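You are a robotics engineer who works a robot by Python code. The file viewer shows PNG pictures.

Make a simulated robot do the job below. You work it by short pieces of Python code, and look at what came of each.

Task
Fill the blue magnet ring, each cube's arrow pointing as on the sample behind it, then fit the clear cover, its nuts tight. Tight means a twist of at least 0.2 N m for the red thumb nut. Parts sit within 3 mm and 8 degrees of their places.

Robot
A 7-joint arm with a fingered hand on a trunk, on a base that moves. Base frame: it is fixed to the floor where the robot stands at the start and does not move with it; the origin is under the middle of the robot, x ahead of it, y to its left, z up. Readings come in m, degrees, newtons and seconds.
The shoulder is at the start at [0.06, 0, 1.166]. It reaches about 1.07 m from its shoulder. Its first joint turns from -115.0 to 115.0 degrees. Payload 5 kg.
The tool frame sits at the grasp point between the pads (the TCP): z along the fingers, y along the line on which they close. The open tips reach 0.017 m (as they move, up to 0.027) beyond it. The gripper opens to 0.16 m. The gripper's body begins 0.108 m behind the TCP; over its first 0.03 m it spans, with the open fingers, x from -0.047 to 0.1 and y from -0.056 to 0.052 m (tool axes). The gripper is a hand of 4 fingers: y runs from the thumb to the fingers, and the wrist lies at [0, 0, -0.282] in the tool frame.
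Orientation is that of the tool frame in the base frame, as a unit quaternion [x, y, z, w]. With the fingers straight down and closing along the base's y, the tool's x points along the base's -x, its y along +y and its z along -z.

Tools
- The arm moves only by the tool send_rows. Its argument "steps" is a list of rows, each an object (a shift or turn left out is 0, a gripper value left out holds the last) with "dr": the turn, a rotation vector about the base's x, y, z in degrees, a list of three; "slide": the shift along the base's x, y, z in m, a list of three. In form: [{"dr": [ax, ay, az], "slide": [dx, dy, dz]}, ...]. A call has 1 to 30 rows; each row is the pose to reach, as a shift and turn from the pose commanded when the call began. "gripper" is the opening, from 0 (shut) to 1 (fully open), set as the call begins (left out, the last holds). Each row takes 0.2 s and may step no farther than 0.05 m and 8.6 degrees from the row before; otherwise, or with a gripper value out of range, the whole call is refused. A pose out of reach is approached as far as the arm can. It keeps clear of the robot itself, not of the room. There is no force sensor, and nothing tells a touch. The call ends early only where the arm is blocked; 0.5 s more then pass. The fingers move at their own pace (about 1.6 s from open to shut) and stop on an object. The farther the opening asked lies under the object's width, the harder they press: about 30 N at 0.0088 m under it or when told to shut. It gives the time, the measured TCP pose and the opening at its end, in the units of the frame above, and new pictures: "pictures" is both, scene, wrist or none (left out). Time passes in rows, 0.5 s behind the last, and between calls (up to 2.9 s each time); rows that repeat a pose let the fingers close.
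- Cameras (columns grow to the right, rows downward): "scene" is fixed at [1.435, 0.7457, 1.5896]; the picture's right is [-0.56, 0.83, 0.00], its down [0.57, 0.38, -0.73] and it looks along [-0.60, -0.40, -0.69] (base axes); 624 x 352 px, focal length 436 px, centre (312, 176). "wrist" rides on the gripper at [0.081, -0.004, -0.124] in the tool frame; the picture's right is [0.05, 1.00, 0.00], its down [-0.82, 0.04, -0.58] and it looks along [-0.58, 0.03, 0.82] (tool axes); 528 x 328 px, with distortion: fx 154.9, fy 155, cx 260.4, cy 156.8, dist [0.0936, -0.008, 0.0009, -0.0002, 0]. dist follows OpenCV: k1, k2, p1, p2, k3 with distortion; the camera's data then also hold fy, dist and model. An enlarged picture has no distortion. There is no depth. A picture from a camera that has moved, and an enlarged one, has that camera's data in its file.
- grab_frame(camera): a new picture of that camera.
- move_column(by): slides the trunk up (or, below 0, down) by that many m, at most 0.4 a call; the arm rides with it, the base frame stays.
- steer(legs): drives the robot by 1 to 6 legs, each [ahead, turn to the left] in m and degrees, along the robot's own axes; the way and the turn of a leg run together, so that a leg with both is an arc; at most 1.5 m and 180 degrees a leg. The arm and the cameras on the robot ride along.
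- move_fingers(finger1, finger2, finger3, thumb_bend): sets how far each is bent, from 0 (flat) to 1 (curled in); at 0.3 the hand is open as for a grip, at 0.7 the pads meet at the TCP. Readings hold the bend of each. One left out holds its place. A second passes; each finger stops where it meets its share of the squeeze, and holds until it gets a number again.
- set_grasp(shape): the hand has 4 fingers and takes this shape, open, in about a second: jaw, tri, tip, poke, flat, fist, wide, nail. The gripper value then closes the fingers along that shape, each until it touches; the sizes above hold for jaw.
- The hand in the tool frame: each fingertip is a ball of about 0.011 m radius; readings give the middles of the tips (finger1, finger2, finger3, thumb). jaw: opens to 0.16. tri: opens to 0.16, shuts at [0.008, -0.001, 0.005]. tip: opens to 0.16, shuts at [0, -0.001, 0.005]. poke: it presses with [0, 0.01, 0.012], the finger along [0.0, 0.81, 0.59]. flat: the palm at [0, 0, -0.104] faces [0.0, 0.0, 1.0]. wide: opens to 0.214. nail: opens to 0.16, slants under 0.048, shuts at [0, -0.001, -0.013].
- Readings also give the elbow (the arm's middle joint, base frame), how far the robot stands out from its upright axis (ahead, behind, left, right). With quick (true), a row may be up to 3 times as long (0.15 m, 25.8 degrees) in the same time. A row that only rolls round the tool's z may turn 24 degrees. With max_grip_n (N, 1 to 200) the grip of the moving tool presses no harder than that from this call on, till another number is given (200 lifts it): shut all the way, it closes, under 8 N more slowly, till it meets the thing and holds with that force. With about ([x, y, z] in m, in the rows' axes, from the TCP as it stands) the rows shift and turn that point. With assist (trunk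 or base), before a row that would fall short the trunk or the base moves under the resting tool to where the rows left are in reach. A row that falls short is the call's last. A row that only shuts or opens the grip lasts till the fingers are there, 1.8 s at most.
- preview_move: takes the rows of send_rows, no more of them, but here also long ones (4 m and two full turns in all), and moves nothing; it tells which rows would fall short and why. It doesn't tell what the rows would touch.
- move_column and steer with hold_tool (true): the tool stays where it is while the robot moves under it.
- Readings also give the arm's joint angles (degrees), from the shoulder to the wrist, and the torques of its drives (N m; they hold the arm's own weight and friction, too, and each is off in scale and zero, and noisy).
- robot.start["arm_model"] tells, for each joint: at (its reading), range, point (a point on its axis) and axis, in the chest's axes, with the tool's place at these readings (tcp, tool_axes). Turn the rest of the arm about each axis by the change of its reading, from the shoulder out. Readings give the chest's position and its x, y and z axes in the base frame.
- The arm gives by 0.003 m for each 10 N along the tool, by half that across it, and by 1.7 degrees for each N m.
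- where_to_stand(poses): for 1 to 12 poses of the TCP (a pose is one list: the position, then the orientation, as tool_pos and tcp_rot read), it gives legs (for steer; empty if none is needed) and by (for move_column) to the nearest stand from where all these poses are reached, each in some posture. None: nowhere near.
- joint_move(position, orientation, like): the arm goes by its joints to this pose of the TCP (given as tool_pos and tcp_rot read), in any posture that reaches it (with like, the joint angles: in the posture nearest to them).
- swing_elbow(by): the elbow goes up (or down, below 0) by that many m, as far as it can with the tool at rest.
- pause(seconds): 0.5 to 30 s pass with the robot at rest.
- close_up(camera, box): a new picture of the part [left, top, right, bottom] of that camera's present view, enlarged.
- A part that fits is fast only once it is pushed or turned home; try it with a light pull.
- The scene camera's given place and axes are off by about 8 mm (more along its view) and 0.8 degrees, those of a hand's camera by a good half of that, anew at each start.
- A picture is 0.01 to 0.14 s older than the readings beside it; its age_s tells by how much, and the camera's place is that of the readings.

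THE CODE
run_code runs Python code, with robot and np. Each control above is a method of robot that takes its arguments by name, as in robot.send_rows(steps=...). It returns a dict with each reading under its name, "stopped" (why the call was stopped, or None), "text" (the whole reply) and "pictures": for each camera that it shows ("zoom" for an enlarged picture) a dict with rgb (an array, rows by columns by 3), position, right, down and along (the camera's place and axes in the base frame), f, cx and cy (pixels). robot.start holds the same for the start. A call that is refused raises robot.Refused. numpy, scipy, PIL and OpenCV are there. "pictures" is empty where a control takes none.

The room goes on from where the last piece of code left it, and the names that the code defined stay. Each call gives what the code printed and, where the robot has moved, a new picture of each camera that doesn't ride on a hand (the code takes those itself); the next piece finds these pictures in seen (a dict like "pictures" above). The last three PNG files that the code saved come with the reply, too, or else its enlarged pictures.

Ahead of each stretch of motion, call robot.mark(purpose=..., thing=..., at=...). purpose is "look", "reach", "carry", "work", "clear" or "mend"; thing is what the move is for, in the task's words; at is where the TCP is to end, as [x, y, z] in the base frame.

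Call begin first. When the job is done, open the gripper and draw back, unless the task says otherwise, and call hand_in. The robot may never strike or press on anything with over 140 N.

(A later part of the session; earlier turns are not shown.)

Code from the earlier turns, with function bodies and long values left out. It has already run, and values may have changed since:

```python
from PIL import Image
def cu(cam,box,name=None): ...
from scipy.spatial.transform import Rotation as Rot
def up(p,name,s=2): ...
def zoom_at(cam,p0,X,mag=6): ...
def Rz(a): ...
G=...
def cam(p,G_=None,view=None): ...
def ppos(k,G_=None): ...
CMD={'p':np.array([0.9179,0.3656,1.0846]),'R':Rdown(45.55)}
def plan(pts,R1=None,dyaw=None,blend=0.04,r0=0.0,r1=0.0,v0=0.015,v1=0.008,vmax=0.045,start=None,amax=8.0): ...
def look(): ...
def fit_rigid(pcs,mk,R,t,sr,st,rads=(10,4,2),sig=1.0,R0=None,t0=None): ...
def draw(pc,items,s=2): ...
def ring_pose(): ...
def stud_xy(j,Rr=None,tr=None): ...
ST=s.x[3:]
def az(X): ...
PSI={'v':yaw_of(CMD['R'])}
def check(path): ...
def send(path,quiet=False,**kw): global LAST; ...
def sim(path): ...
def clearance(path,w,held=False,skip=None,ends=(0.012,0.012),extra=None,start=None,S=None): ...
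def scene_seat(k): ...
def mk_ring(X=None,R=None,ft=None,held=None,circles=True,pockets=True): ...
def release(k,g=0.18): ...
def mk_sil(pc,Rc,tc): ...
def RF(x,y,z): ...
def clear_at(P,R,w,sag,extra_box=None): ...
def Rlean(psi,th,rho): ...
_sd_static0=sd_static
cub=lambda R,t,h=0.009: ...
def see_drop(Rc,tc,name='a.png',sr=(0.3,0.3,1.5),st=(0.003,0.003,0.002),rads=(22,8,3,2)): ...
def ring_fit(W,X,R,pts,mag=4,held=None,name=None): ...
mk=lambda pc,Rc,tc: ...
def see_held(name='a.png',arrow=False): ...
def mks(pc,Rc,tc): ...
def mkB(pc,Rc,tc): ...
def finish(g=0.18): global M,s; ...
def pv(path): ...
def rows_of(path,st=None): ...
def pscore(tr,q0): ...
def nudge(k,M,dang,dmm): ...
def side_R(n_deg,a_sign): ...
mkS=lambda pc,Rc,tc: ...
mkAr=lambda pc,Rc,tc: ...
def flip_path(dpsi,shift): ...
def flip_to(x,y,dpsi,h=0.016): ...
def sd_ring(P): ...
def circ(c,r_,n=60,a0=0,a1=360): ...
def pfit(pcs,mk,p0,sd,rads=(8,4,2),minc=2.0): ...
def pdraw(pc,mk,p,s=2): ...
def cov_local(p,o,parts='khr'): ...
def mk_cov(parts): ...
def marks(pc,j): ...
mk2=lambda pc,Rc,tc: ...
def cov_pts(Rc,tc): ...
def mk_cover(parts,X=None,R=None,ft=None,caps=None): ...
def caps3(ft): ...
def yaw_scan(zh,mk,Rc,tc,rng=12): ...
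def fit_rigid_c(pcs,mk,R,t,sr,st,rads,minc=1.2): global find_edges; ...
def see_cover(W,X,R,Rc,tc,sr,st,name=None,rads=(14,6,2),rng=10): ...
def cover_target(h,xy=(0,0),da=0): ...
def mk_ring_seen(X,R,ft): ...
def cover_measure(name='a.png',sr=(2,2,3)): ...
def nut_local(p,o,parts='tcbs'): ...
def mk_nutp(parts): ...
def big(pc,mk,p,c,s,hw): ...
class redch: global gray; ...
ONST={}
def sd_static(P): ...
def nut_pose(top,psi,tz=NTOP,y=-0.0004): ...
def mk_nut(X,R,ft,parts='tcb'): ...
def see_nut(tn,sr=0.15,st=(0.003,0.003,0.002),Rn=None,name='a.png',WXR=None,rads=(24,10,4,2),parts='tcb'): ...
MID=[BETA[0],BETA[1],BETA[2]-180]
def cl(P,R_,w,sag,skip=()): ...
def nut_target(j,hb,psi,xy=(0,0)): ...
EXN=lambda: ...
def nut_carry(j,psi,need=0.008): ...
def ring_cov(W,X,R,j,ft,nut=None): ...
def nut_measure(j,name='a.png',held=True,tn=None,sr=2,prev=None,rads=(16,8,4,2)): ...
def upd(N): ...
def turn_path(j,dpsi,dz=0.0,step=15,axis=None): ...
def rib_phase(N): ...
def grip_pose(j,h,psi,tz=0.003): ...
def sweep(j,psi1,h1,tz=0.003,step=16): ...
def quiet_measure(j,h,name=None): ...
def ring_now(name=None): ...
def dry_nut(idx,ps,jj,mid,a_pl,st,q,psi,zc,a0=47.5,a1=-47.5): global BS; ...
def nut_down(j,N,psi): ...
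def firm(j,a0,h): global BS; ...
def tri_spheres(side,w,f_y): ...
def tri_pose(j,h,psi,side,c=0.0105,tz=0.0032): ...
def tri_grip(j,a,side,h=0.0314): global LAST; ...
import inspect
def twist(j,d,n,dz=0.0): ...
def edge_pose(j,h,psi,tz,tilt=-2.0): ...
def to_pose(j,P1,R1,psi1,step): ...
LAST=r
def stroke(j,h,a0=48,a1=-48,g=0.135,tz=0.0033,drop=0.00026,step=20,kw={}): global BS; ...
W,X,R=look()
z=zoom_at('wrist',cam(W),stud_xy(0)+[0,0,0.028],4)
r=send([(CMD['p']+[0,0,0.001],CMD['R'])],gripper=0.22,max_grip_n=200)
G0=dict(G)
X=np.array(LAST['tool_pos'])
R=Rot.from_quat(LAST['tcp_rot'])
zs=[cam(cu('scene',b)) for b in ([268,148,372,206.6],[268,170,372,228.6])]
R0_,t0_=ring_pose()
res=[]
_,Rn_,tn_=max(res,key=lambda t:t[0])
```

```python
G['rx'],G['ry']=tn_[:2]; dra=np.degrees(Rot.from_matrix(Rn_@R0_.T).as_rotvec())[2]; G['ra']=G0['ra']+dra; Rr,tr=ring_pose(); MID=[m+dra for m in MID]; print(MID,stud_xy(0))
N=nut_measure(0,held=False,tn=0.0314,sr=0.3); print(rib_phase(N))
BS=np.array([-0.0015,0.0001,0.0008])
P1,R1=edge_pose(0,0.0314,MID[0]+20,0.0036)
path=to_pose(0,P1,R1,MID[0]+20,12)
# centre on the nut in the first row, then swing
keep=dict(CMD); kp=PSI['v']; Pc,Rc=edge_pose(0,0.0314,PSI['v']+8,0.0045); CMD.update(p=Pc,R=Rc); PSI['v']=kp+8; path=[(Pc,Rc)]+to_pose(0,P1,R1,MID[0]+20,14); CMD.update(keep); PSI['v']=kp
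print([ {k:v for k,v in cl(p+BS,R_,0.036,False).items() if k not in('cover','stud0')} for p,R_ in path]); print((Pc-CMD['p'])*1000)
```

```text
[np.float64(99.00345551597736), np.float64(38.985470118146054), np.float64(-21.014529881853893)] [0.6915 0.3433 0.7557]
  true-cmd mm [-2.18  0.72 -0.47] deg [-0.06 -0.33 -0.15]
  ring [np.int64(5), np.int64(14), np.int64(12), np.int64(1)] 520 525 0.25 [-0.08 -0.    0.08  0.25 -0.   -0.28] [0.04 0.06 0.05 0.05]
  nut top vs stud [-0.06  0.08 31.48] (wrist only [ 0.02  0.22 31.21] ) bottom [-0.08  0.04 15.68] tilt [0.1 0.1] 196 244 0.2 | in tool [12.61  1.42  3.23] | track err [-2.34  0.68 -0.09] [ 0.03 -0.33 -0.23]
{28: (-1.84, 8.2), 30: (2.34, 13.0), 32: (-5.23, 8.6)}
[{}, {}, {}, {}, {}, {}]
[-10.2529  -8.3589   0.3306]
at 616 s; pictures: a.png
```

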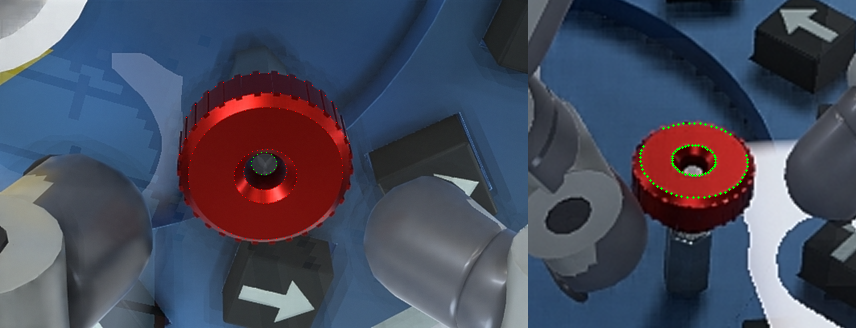

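```python
robot.mark(purpose='work',thing='red thumb nut: tighten it',at=[float(v) for v in P1])
check(path); r=send(path,quick=True); PSI['v']=MID[0]+20
Na=quiet_measure(0,0.0314,'a.png'); print(Na['e'],Na['tt'],Na['ph'],Na['err'],r['joint torques'],r['fingertips'])
```

```text
t=618.0 n=6 at [0.6922 0.3428 0.79  ] yaw -241.0 err mm [ 0.3 -0.2  1.3] deg [ 0.43 -0.63 -0.09] w=0.036 q=[-15.8, 56.7, -3.3, 133.0, -19.5, -10.7, -125.0] chest z 1.286
[-0.2362  0.4053 31.0685] [-0.0012 -0.0004  0.0035] (2.35, 9.9) [-0.0006 -0.0002  0.0003] [1.49, -23.07, 3.32, 1.62, -0.46, 0.02, -0.35] [[0.03, 0.1242, -0.0148], [0.0004, 0.0279, 0.006], [-0.0301, 0.1249, -0.0136], [0.0002, -0.0302, 0.0039]]
at 618 s; pictures: scene, a.png
```

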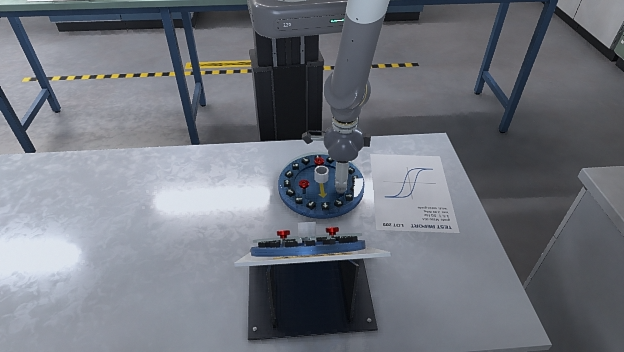

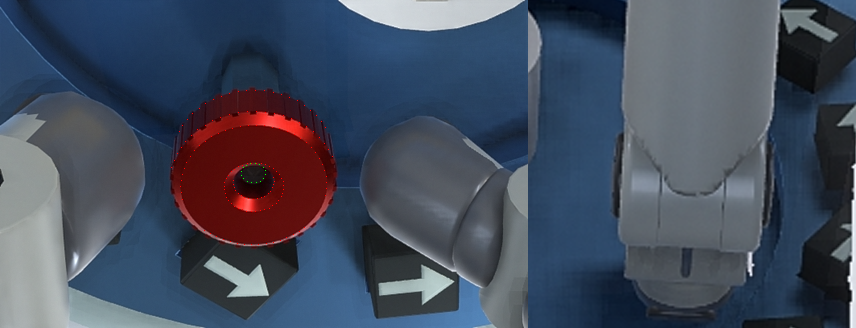

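```python
def nut_in_tool(N,j,h=0.03145): return N['Rt'].inv().apply(stud_xy(j)+[0,0,h]-N['Xt'])
tt=nut_in_tool(Na,0); print(tt); dv=(tt-np.array([-0.0002,-0.0010,0.0034]))*0.8; P1=CMD['p']+CMD['R'].apply(dv)
r=send([(P1,CMD['R'])]*3,gripper=0.105,max_grip_n=200); print(r['fingertips'],r['joint torques'])
Nb=quiet_measure(0,0.0314,'a.png'); print(Nb['e'],nut_in_tool(Nb,0),Nb['ph'],Nb['err'],np.degrees((Nb['Rt']*CMD['R'].inv()).as_rotvec()).round(2))
if 0.0195<r['width']<0.026:
    BS=Nb['err']*[1,1,0]*0.6+0.4*np.array([-0.0012,0.0004,0])
    N=twist(0,20,3,0); print(LAST['width'],nut_in_tool(N,0))
```

```text
[-0.0007 -0.0004  0.0031]
t=619.5 n=3 at [0.6916 0.3429 0.7902] yaw -241.0 err mm [-3.6  3.3 -0.7] deg [ 0.41 -0.22  0.32] w=0.0201 q=[-15.6, 56.8, -2.6, 132.5, -19.8, -10.0, -125.0] chest z 1.2859
[[0.03, 0.1103, -0.0046], [0.0, 0.0153, 0.0052], [-0.0297, 0.1106, -0.0039], [0.0004, -0.0207, 0.0026]] [4.0, -21.76, -4.29, 3.64, 0.1, 1.51, -0.29]
[-0.3952  0.805  30.5393] [ 0.0055 -0.0011  0.0022] (3.31, 8.0) [-0.0037  0.0047 -0.0009] [ 0.25 -0.35 -0.03]
t 620.6 tips [-0.0004, 0.0186, 0.0062] [0.0004, -0.0207, 0.0026] spare 0.27 
  torques [2.82, -24.09, -0.05, 2.88, -0.28, 0.38, -0.32] ribs (3.38, 5.2) h [ 0.06  0.21 31.79] tool [ 1.81 -0.45  1.87] ang err [ 0.13 -0.36 -0.28] [ 0.27 -0.43 -0.25] ring yaw 0.16 err [-1.71  1.63 -0.83]
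0.02 [ 0.002  -0.0004  0.0022]
at 621 s; pictures: scene, a.png
```

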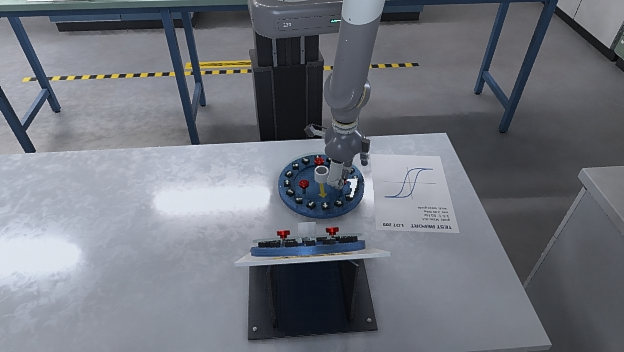

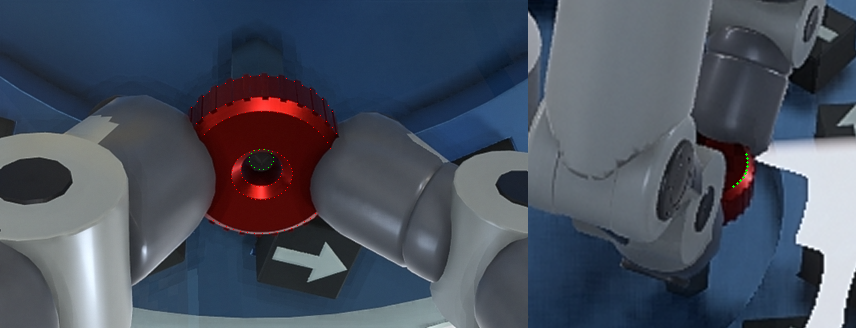

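```python
BS=np.array([-0.0012,0.0004,-0.0002])
P1,R1=edge_pose(0,0.03145,MID[0]+8,0.0039,tilt=0)
robot.mark(purpose='mend',thing='red thumb nut: regrip it level and a little higher',at=[float(v) for v in P1])
r=send([(CMD['p'],CMD['R'])]+to_pose(0,P1,R1,MID[0]+8,6),gripper=0.21,max_grip_n=200); PSI['v']=MID[0]+8
Na=quiet_measure(0,0.0314,'a.png'); print(Na['e'],nut_in_tool(Na,0),Na['ph'],Na['err'],r['joint torques'],r['fingertips'])
print(ring_now()[1]-tr)
```

```text
t=622.8 n=3 at [0.6917 0.3426 0.7913] yaw -253.0 err mm [-0.5  0.9  0. ] deg [ 0.3   0.21 -0.17] w=0.0328 q=[-16.4, 56.6, -3.4, 133.9, -13.2, -12.8, -117.4] chest z 1.2859
[ 0.0202  0.5991 31.1961] [ 0.0001 -0.0003  0.0037] (2.78, 8.9) [-0.0004  0.0007 -0.0004] [2.45, -24.36, 0.73, 2.15, -0.22, 0.27, -0.23] [[0.03, 0.1257, -0.0147], [0.0007, 0.0273, 0.0059], [-0.0298, 0.1236, -0.0139], [-0.0002, -0.0292, 0.0044]]
  ring by scene 1369 1412 0.24 [ 0.01  0.03 -0.04]
[ 0. -0.  0.]
at 623 s; pictures: scene, a.png
```

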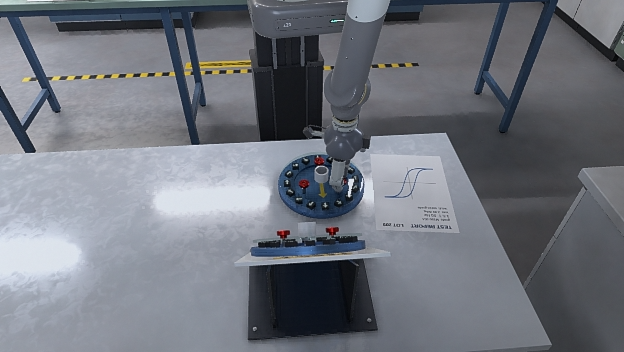

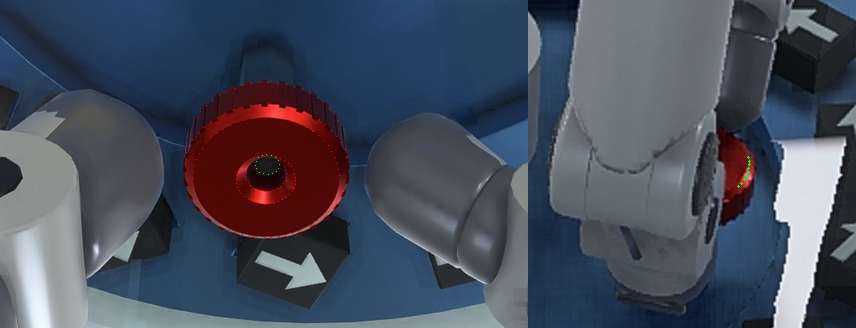

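```python
robot.mark(purpose='work',thing='red thumb nut: tighten it',at=[float(v) for v in CMD['p']])
r=send([(CMD['p'],CMD['R'])],gripper=0.11,max_grip_n=200); print(r['fingertips'],r['joint torques'])
Nb=quiet_measure(0,0.0314,'a.png'); print(Nb['e'],nut_in_tool(Nb,0),Nb['ph'],Nb['err'],np.degrees((Nb['Rt']*CMD['R'].inv()).as_rotvec()).round(2))
```

```text
t=624.9 n=1 at [0.6917 0.3426 0.7913] yaw -253.0 err mm [-0.5  1.   0. ] deg [ 0.23  0.12 -0.33] w=0.022 q=[-16.4, 56.6, -3.4, 133.9, -13.2, -12.8, -117.4] chest z 1.2864
[[0.0306, 0.0988, 0.0026], [-0.0006, 0.0213, 0.0057], [-0.0294, 0.098, 0.0041], [-0.0002, -0.0229, 0.0043]] [2.26, -26.67, 0.82, 2.2, -0.36, 0.15, -0.36]
[-0.0751  0.6992 30.8963] [ 0.0001 -0.0005  0.0037] (2.96, 8.4) [-0.0006  0.0007 -0.0004] [ 0.14  0.14 -0.34]
at 625 s; pictures: scene, a.png
```

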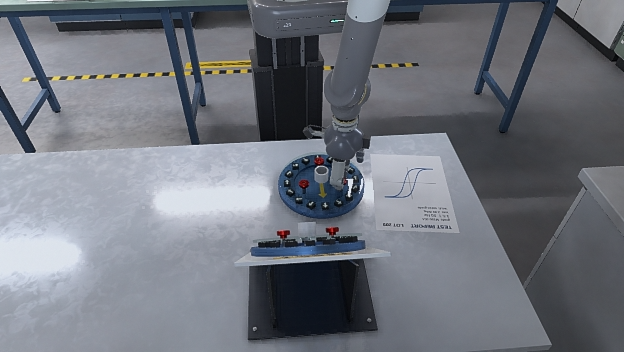

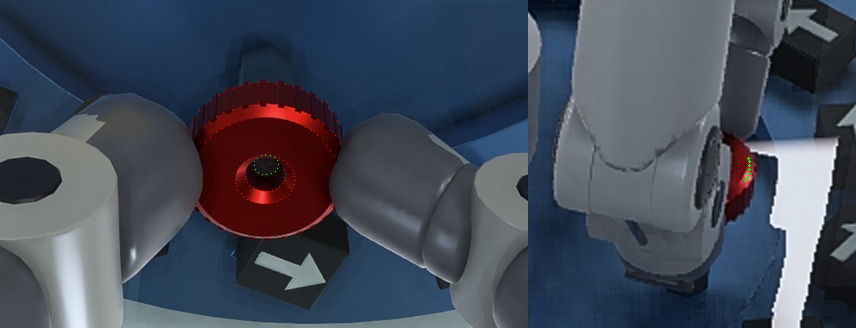

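```python
BS=np.array([-0.0008,0.0006,0])
N=twist(0,10,2,0); print(LAST['width'],nut_in_tool(N,0))
```

```text
t 625.8 tips [0.0, 0.0196, 0.0058] [-0.0002, -0.0229, 0.0043] spare 0.27 
  torques [1.41, -24.99, 2.06, 2.76, -0.27, 0.38, -0.21] ribs (2.4, 7.0) h [-0.01  0.18 31.71] tool [ 0.66 -0.98  3.76] ang err [ 0.41 -0.33 -0.17] [ 0.5  -0.29 -0.03] ring yaw 0.25 err [-1.22  1.3  -0.08]
0.0218 [ 0.0008 -0.001   0.004 ]
at 626 s; pictures: scene, a.png
```

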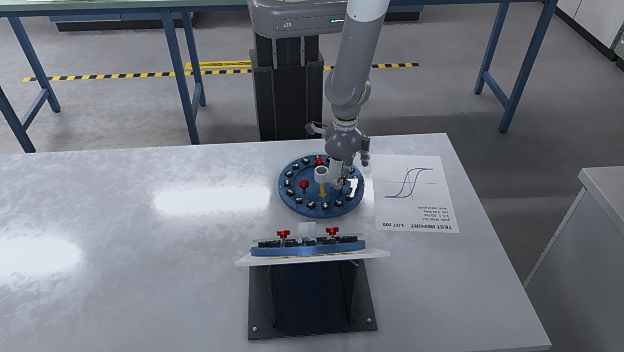

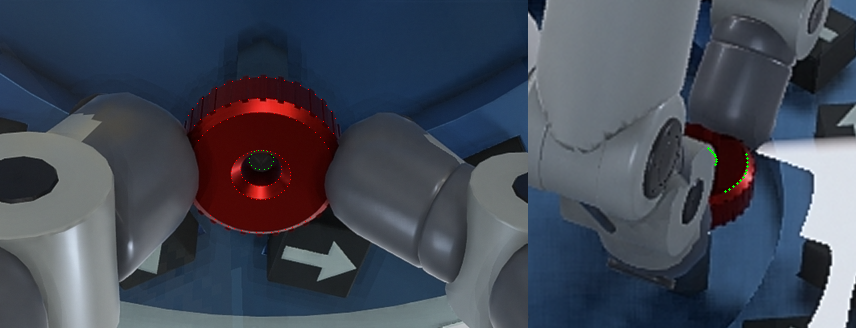

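```python
tt=nut_in_tool(N,0); P1=CMD['p']+CMD['R'].apply([0.0006,0,0.0002])
r=send([(P1,CMD['R'])],gripper=0.0,max_grip_n=200); print(r['fingertips'],r['joint torques'])
Nb=quiet_measure(0,0.0314,'b.png'); print(Nb['e'],nut_in_tool(Nb,0),Nb['ph'],Nb['err'],np.degrees((Nb['Rt']*CMD['R'].inv()).as_rotvec()).round(2))
if r['width']>0.0205 and abs(nut_in_tool(Nb,0)[0])<0.0015:
    BS=np.array([-0.0011,0.0008,0]); N=twist(0,9,2,0); print(LAST['width'],nut_in_tool(N,0))
```

```text
t=626.4 n=1 at [0.6917 0.3421 0.7911] yaw -263.0 err mm [-0.8  0.7  0.5] deg [ 0.5  -0.29  0.13] w=0.0215 q=[-16.1, 56.5, -2.8, 134.3, -8.4, -13.4, -112.2] chest z 1.2864
[[0.03, 0.0955, 0.0032], [-0.0004, 0.0188, 0.0063], [-0.0301, 0.0963, 0.0039], [-0.0002, -0.0229, 0.0043]] [2.23, -24.18, 1.03, 3.8, -0.05, 0.77, -0.16]
[ 0.0197  0.1814 31.7017] [ 0.0006 -0.0012  0.004 ] (2.3, 8.0) [-0.0015  0.0016  0.0001] [ 0.42 -0.29  0.07]
t 627.1 tips [-0.0004, 0.0198, 0.0064] [-0.0002, -0.0229, 0.0043] spare 0.26 
  torques [1.79, -24.33, 1.4, 3.93, 0.07, 0.84, 0.0] ribs (-3.45, 7.0) h [-0.02  0.18 31.69] tool [ 0.46 -1.2   3.75] ang err [ 0.17 -0.2   0.53] [ 0.24 -0.09  0.54] ring yaw 0.09 err [-1.37  1.72  0.08]
0.0214 [ 0.0006 -0.0012  0.004 ]
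at 627 s; pictures: scene, b.png, a.png
```

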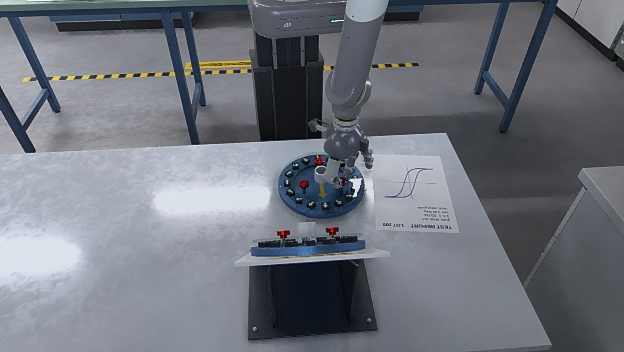

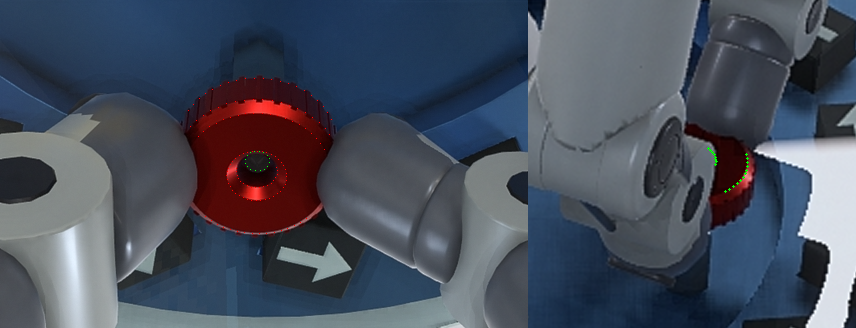

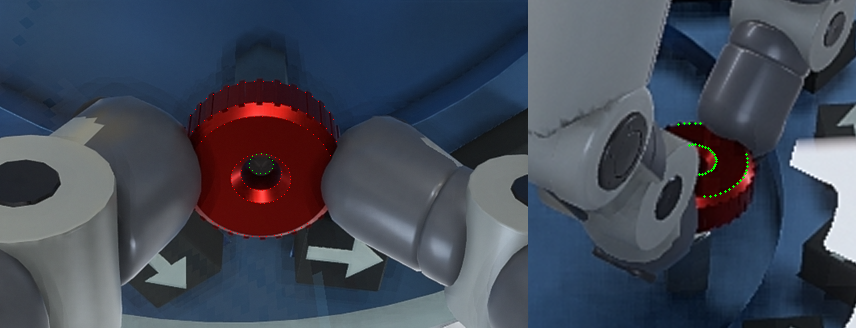

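```python
BS=np.array([-0.0011,0.0008,0]); N=twist(0,8,2,0); print(LAST['width'],nut_in_tool(N,0))
```

```text
t 627.8 tips [-0.0004, 0.0198, 0.0064] [-0.0002, -0.0229, 0.0043] spare 0.26 
  torques [2.92, -23.41, 1.11, 3.84, 0.33, 0.8, 0.01] ribs (1.81, 9.4) h [-0.02  0.17 31.61] tool [ 0.31 -1.09  3.83] ang err [ 0.36 -0.36  0.69] [ 0.54 -0.29  0.75] ring yaw 0.09 err [-1.19  1.56  0.09]
0.0214 [ 0.0005 -0.0011  0.004 ]
at 628 s; pictures: scene, a.png
```

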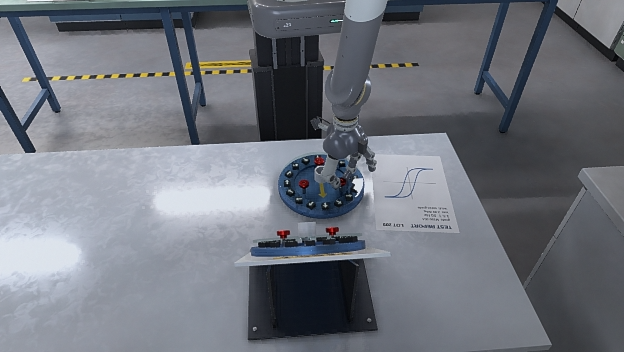

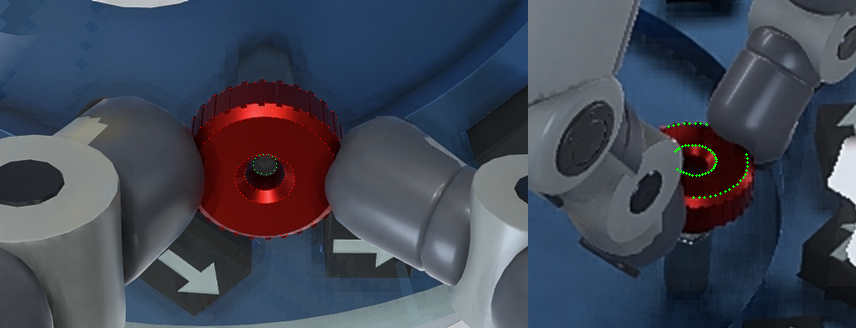

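```python
BS=np.array([-0.0011,0.0009,0]); N=twist(0,8,2,0); print(LAST['width'],nut_in_tool(N,0))
```

```text
t 628.6 tips [-0.0004, 0.0198, 0.0064] [-0.0002, -0.0229, 0.0043] spare 0.26 
  torques [1.45, -25.18, 3.96, 2.03, -0.01, 0.07, 0.0] ribs (-2.44, 11.1) h [-0.07  0.06 31.46] tool [-1.54 -0.96  4.22] ang err [ 0.16 -0.12  0.5 ] [ 0.23 -0.12  0.5 ] ring yaw 0.08 err [-1.59 -0.34  0.32]
0.0213 [-0.0015 -0.001   0.0042]
at 629 s; pictures: scene, a.png
```

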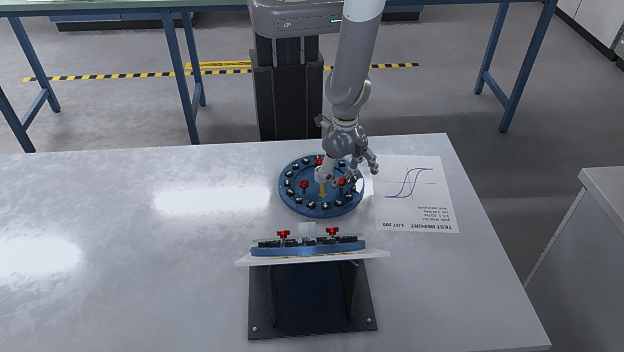

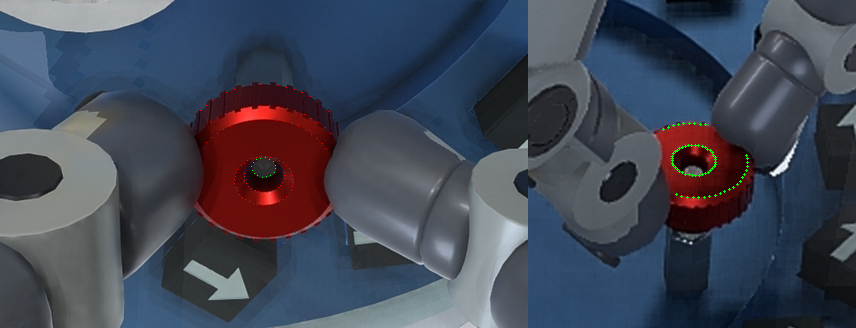

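```python
ONST[0]=0.0314
P=CMD['p'].copy(); R_=CMD['R']; print(P,PSI,ST,LAST['joint angles'])
p1=[(P,R_),(P+[0,0,0.012],R_),(P+[0,0,0.035],R_)]
st=dict(p=p1[-1][0],R=R_); Pend=np.array([0.625,0.47,0.90])
p2=plan([P+[-0.004,0.008,0.075],Pend],R_,0,start=st,v0=0.03,v1=0.012)
print(len(p2),clearance(p2,0.16,False,None,start=st)); print(sim(p1+p2).round(0)); check(p1+p2)
print([ {k:v for k,v in cl(p,R__,0.036,0.27).items()} for p,R__ in p1])
```

```text
[0.6917 0.3425 0.7911] {'v': np.float64(72.00345551597736)} [0.9622 0.4171 0.8692] [-13.3, 56.5, -0.3, 134.1, 2.2, -12.5, -99.7]
7 (0.0495, 'cover', 0)
[-33.  40.  -2. 127.   3.  15. -96.]
[{'cover': 0.7, 'on0': 3.1}, {}, {}]
at 629 s; pictures: scene
```

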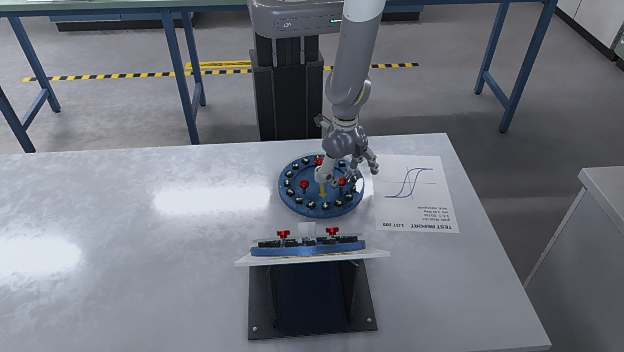

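```python
robot.mark(purpose='clear',thing='red thumb nut: let go and draw back',at=[float(v) for v in Pend])
r=send(p1,gripper=0.22); print(r['fingertips'],r['joint torques'])
pv=look(); up(pv[0],'w.png')
for j in (0,1,2):
    try:
        N=nut_measure(j,held=False,tn=0.0315,sr=0.3,name=f'n{j}.png' if j else None,prev=pv); print(j,rib_phase(N))
    except Exception as e: print(j,'fail',e)
```

```text
t=630.7 n=3 at [0.6917 0.3425 0.8261] yaw 72.0 err mm [-1.4  2.3  0. ] deg [ 0.29 -0.21 -0.14] w=0.0355 q=[-13.3, 50.3, -0.3, 136.9, 0.9, -8.6, -99.8] chest z 1.2869
[[0.0294, 0.1175, -0.0088], [-0.0008, 0.0278, 0.0059], [-0.0305, 0.124, -0.0147], [0.0003, -0.0313, 0.0028]] [2.17, -23.54, 0.93, 0.87, -0.19, 0.19, -0.27]
  true-cmd mm [-1.04  0.92  0.35] deg [ 0.09 -0.06 -0.07]
  ring [np.int64(5), np.int64(13), np.int64(15), np.int64(2)] 779 782 0.25 [-0.05  0.04  0.03 -0.02 -0.94  0.48] [0.04 0.07 0.06 0.08]
  nut top vs stud [-0.07  0.1  31.65] (wrist only [ 0.01  0.38 31.09] ) bottom [-0.08  0.07 15.85] tilt [0.  0.1] 181 245 0.16 | in tool [ 0.72 -1.06 38.61] | track err [-1.05  1.81 -0.09] [ 0.14 -0.1  -0.1 ]
0 {28: (5.8, 6.2), 30: (-1.55, 10.2), 32: (3.13, 6.7)}
  ring [np.int64(5), np.int64(13), np.int64(2), np.int64(15)] 803 804 0.26 [-0.04  0.05  0.02 -0.01 -0.94  0.48] [0.04 0.07 0.06 0.08]
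  nut top vs stud [-0.1   0.04 31.73] (wrist only [-0.1   0.04 31.68] ) bottom [-0.11  0.04 15.93] tilt [ 0. -0.] 111 149 0.13 | in tool [100.77   4.05  38.23] | track err [-1.07  1.81 -0.1 ] [ 0.14 -0.1  -0.1 ]
1 {28: (-5.15, 5.9), 30: (-4.09, 6.2), 32: (-3.18, 5.6)}
  ring [np.int64(5), np.int64(13), np.int64(2), np.int64(15)] 767 771 0.25 [-0.05  0.05  0.03 -0.01 -0.93  0.48] [0.05 0.07 0.06 0.08]
  nut top vs stud [-0.03  0.05 31.66] (wrist only [ 0.09  0.06 31.43] ) bottom [-0.06  0.05 15.86] tilt [0.1 0. ] 180 244 0.14 | in tool [ 55.14 -85.16  38.53] | track err [-1.07  1.8  -0.08] [ 0.14 -0.11 -0.1 ]
2 {28: (0.8, 7.9), 30: (0.84, 14.1), 32: (0.85, 10.1)}
at 631 s; pictures: scene, w.png, n1.png, n2.png
```

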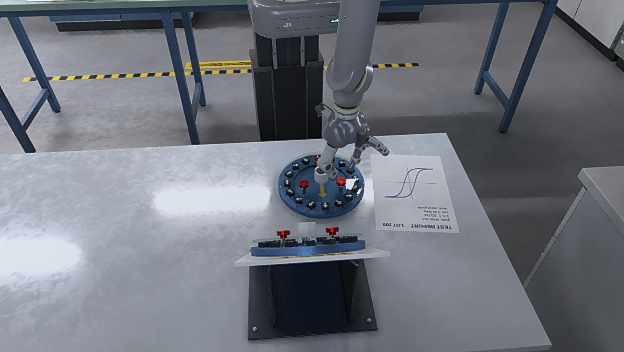

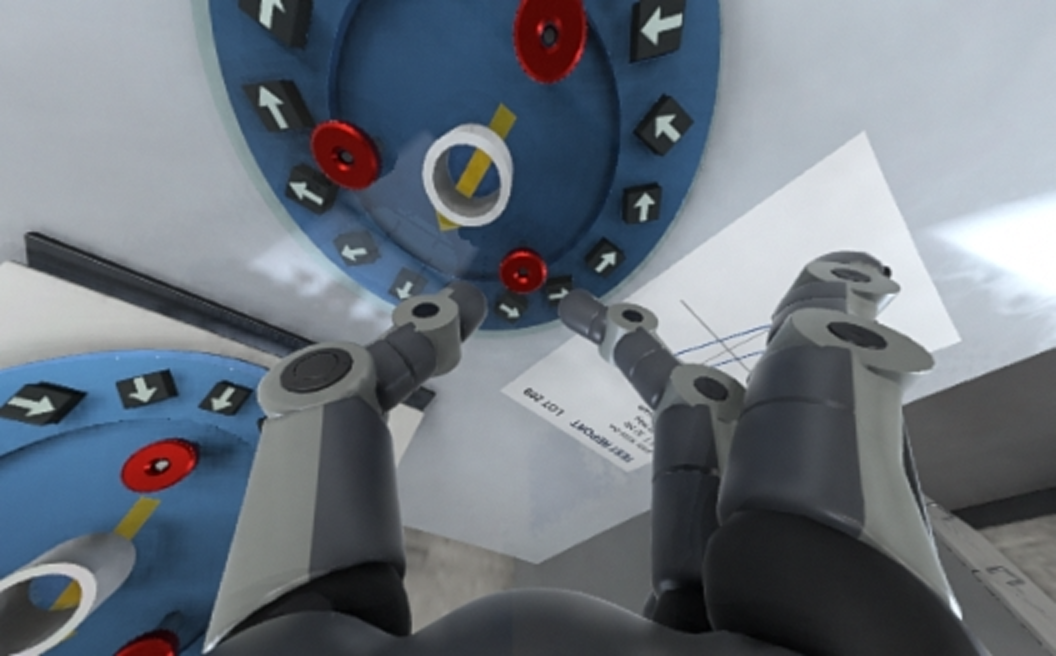

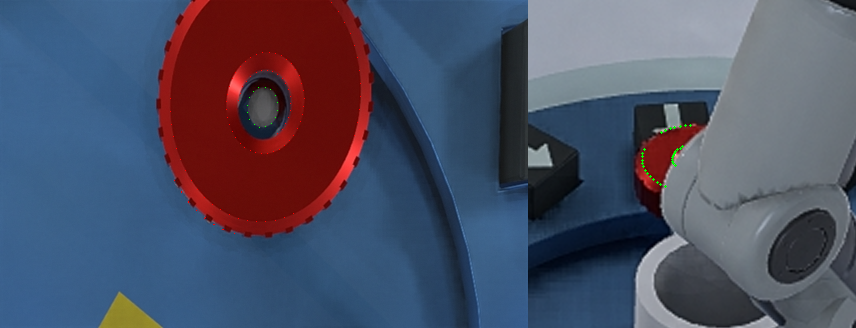

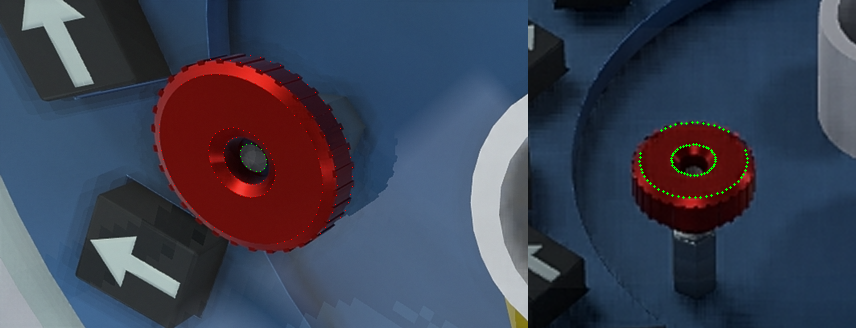

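```python
r=send(p2,gripper=1.0); print(r['fingertips'],r['width'])
zs=cu('scene',[262,140,392,226]); up(zs,'s.png',2)
W=robot.grab_frame(camera='wrist')['pictures']['wrist']; up(W,'w.png')
```

```text
t=632.7 n=7 at [0.625 0.47  0.9  ] yaw 72.0 err mm [0.1 1.7 1. ] deg [ 0.13 -0.19 -0.14] w=0.1595 q=[-34.2, 39.8, -3.8, 127.0, 6.2, 15.3, -98.6] chest z 1.2855
[[0.0299, 0.1188, -0.0098], [0.0002, 0.09, 0.006], [-0.0297, 0.1252, -0.0147], [0.0002, -0.0928, 0.0037]] 0.1595
at 633 s; pictures: scene, s.png, w.png
```

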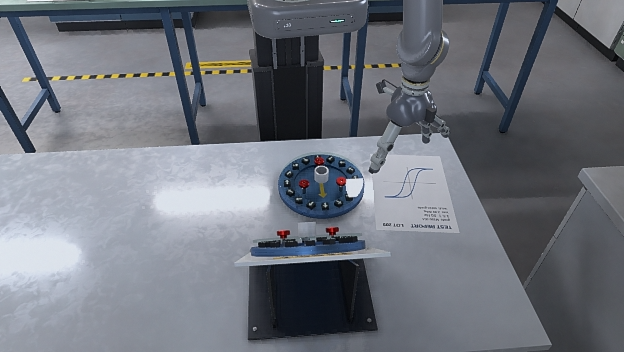

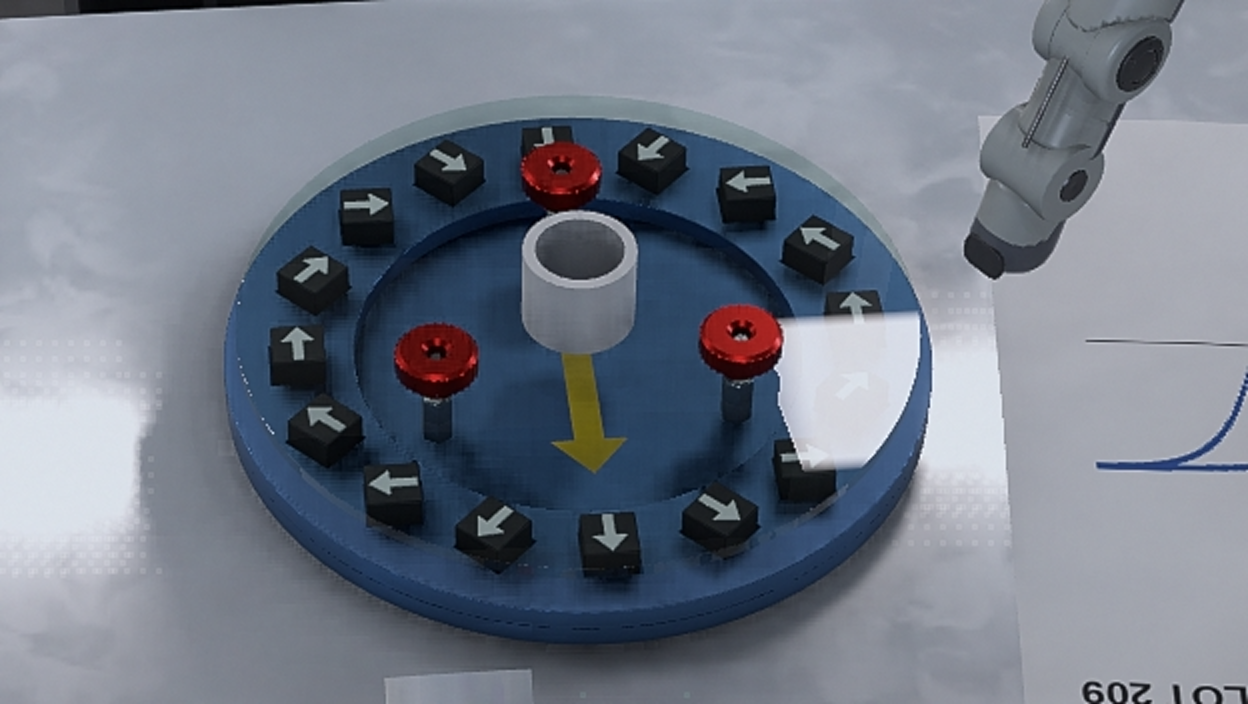

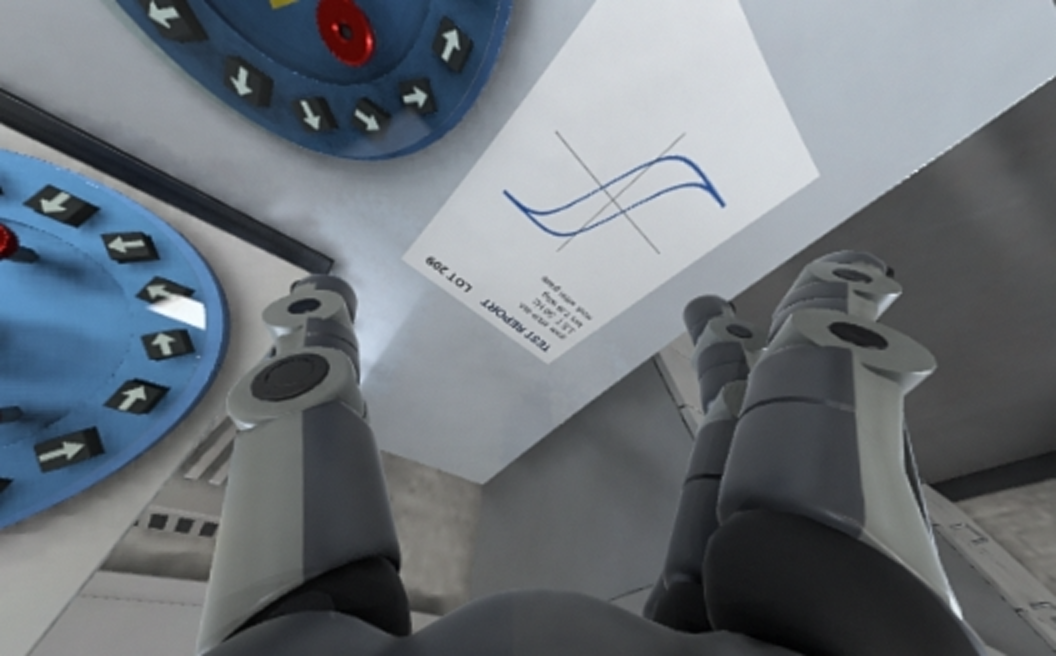

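```python
Rf,tf=ring_now(); print(((tf-np.array([G0['rx'],G0['ry'],G0['rz']]))*1000).round(1), np.degrees(Rot.from_matrix(Rf@Rz(G0['ra']).T).as_rotvec()).round(1))
X=np.array(LAST['tool_pos']); R=Rot.from_quat(LAST['tcp_rot']); z=cam(cu('scene',[268,148,374,222]))
Image.fromarray(draw(z,[(mk_ring(X,R,LAST['fingertips']),Rf,tf)],2)).save('a.png')
```

```text
ring by scene 1517 1568 0.25 [ 0.01 -0.02 -0.04]
[-7.1 -8.1  0. ] [-0.   0.   2.8]
at 633 s; pictures: a.png
```

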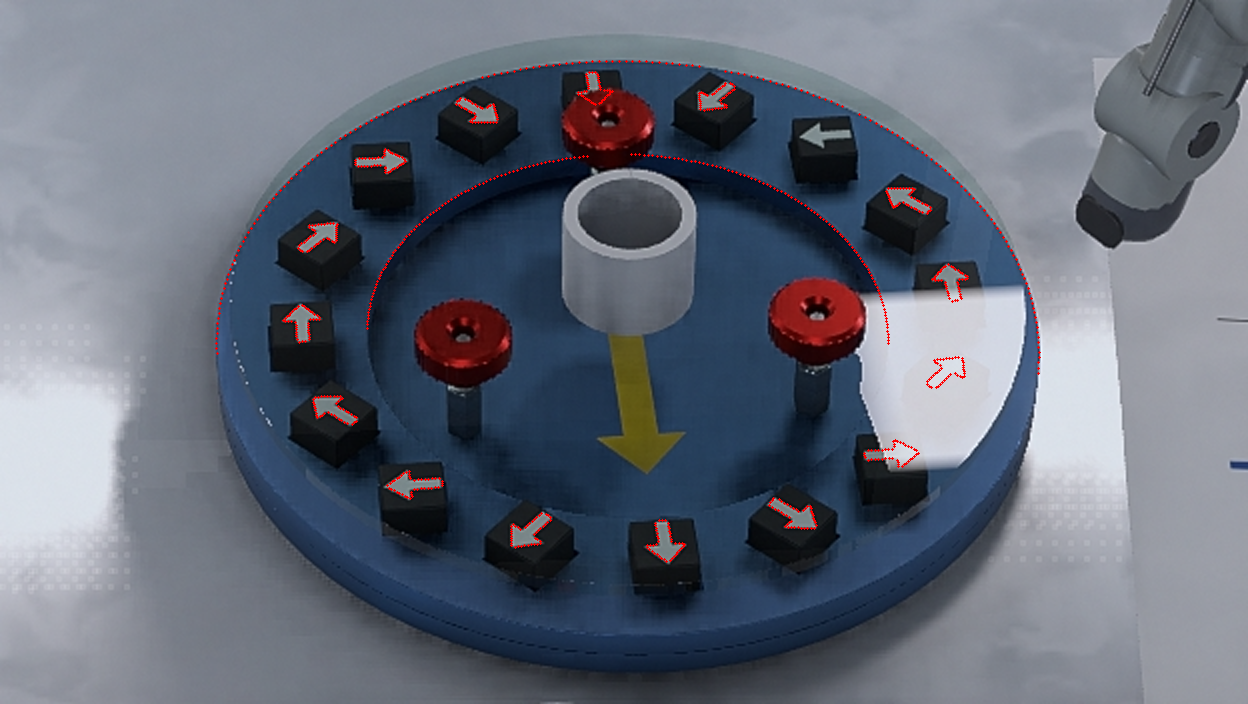

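Request:
hand_in()

```text
Handed in.
```

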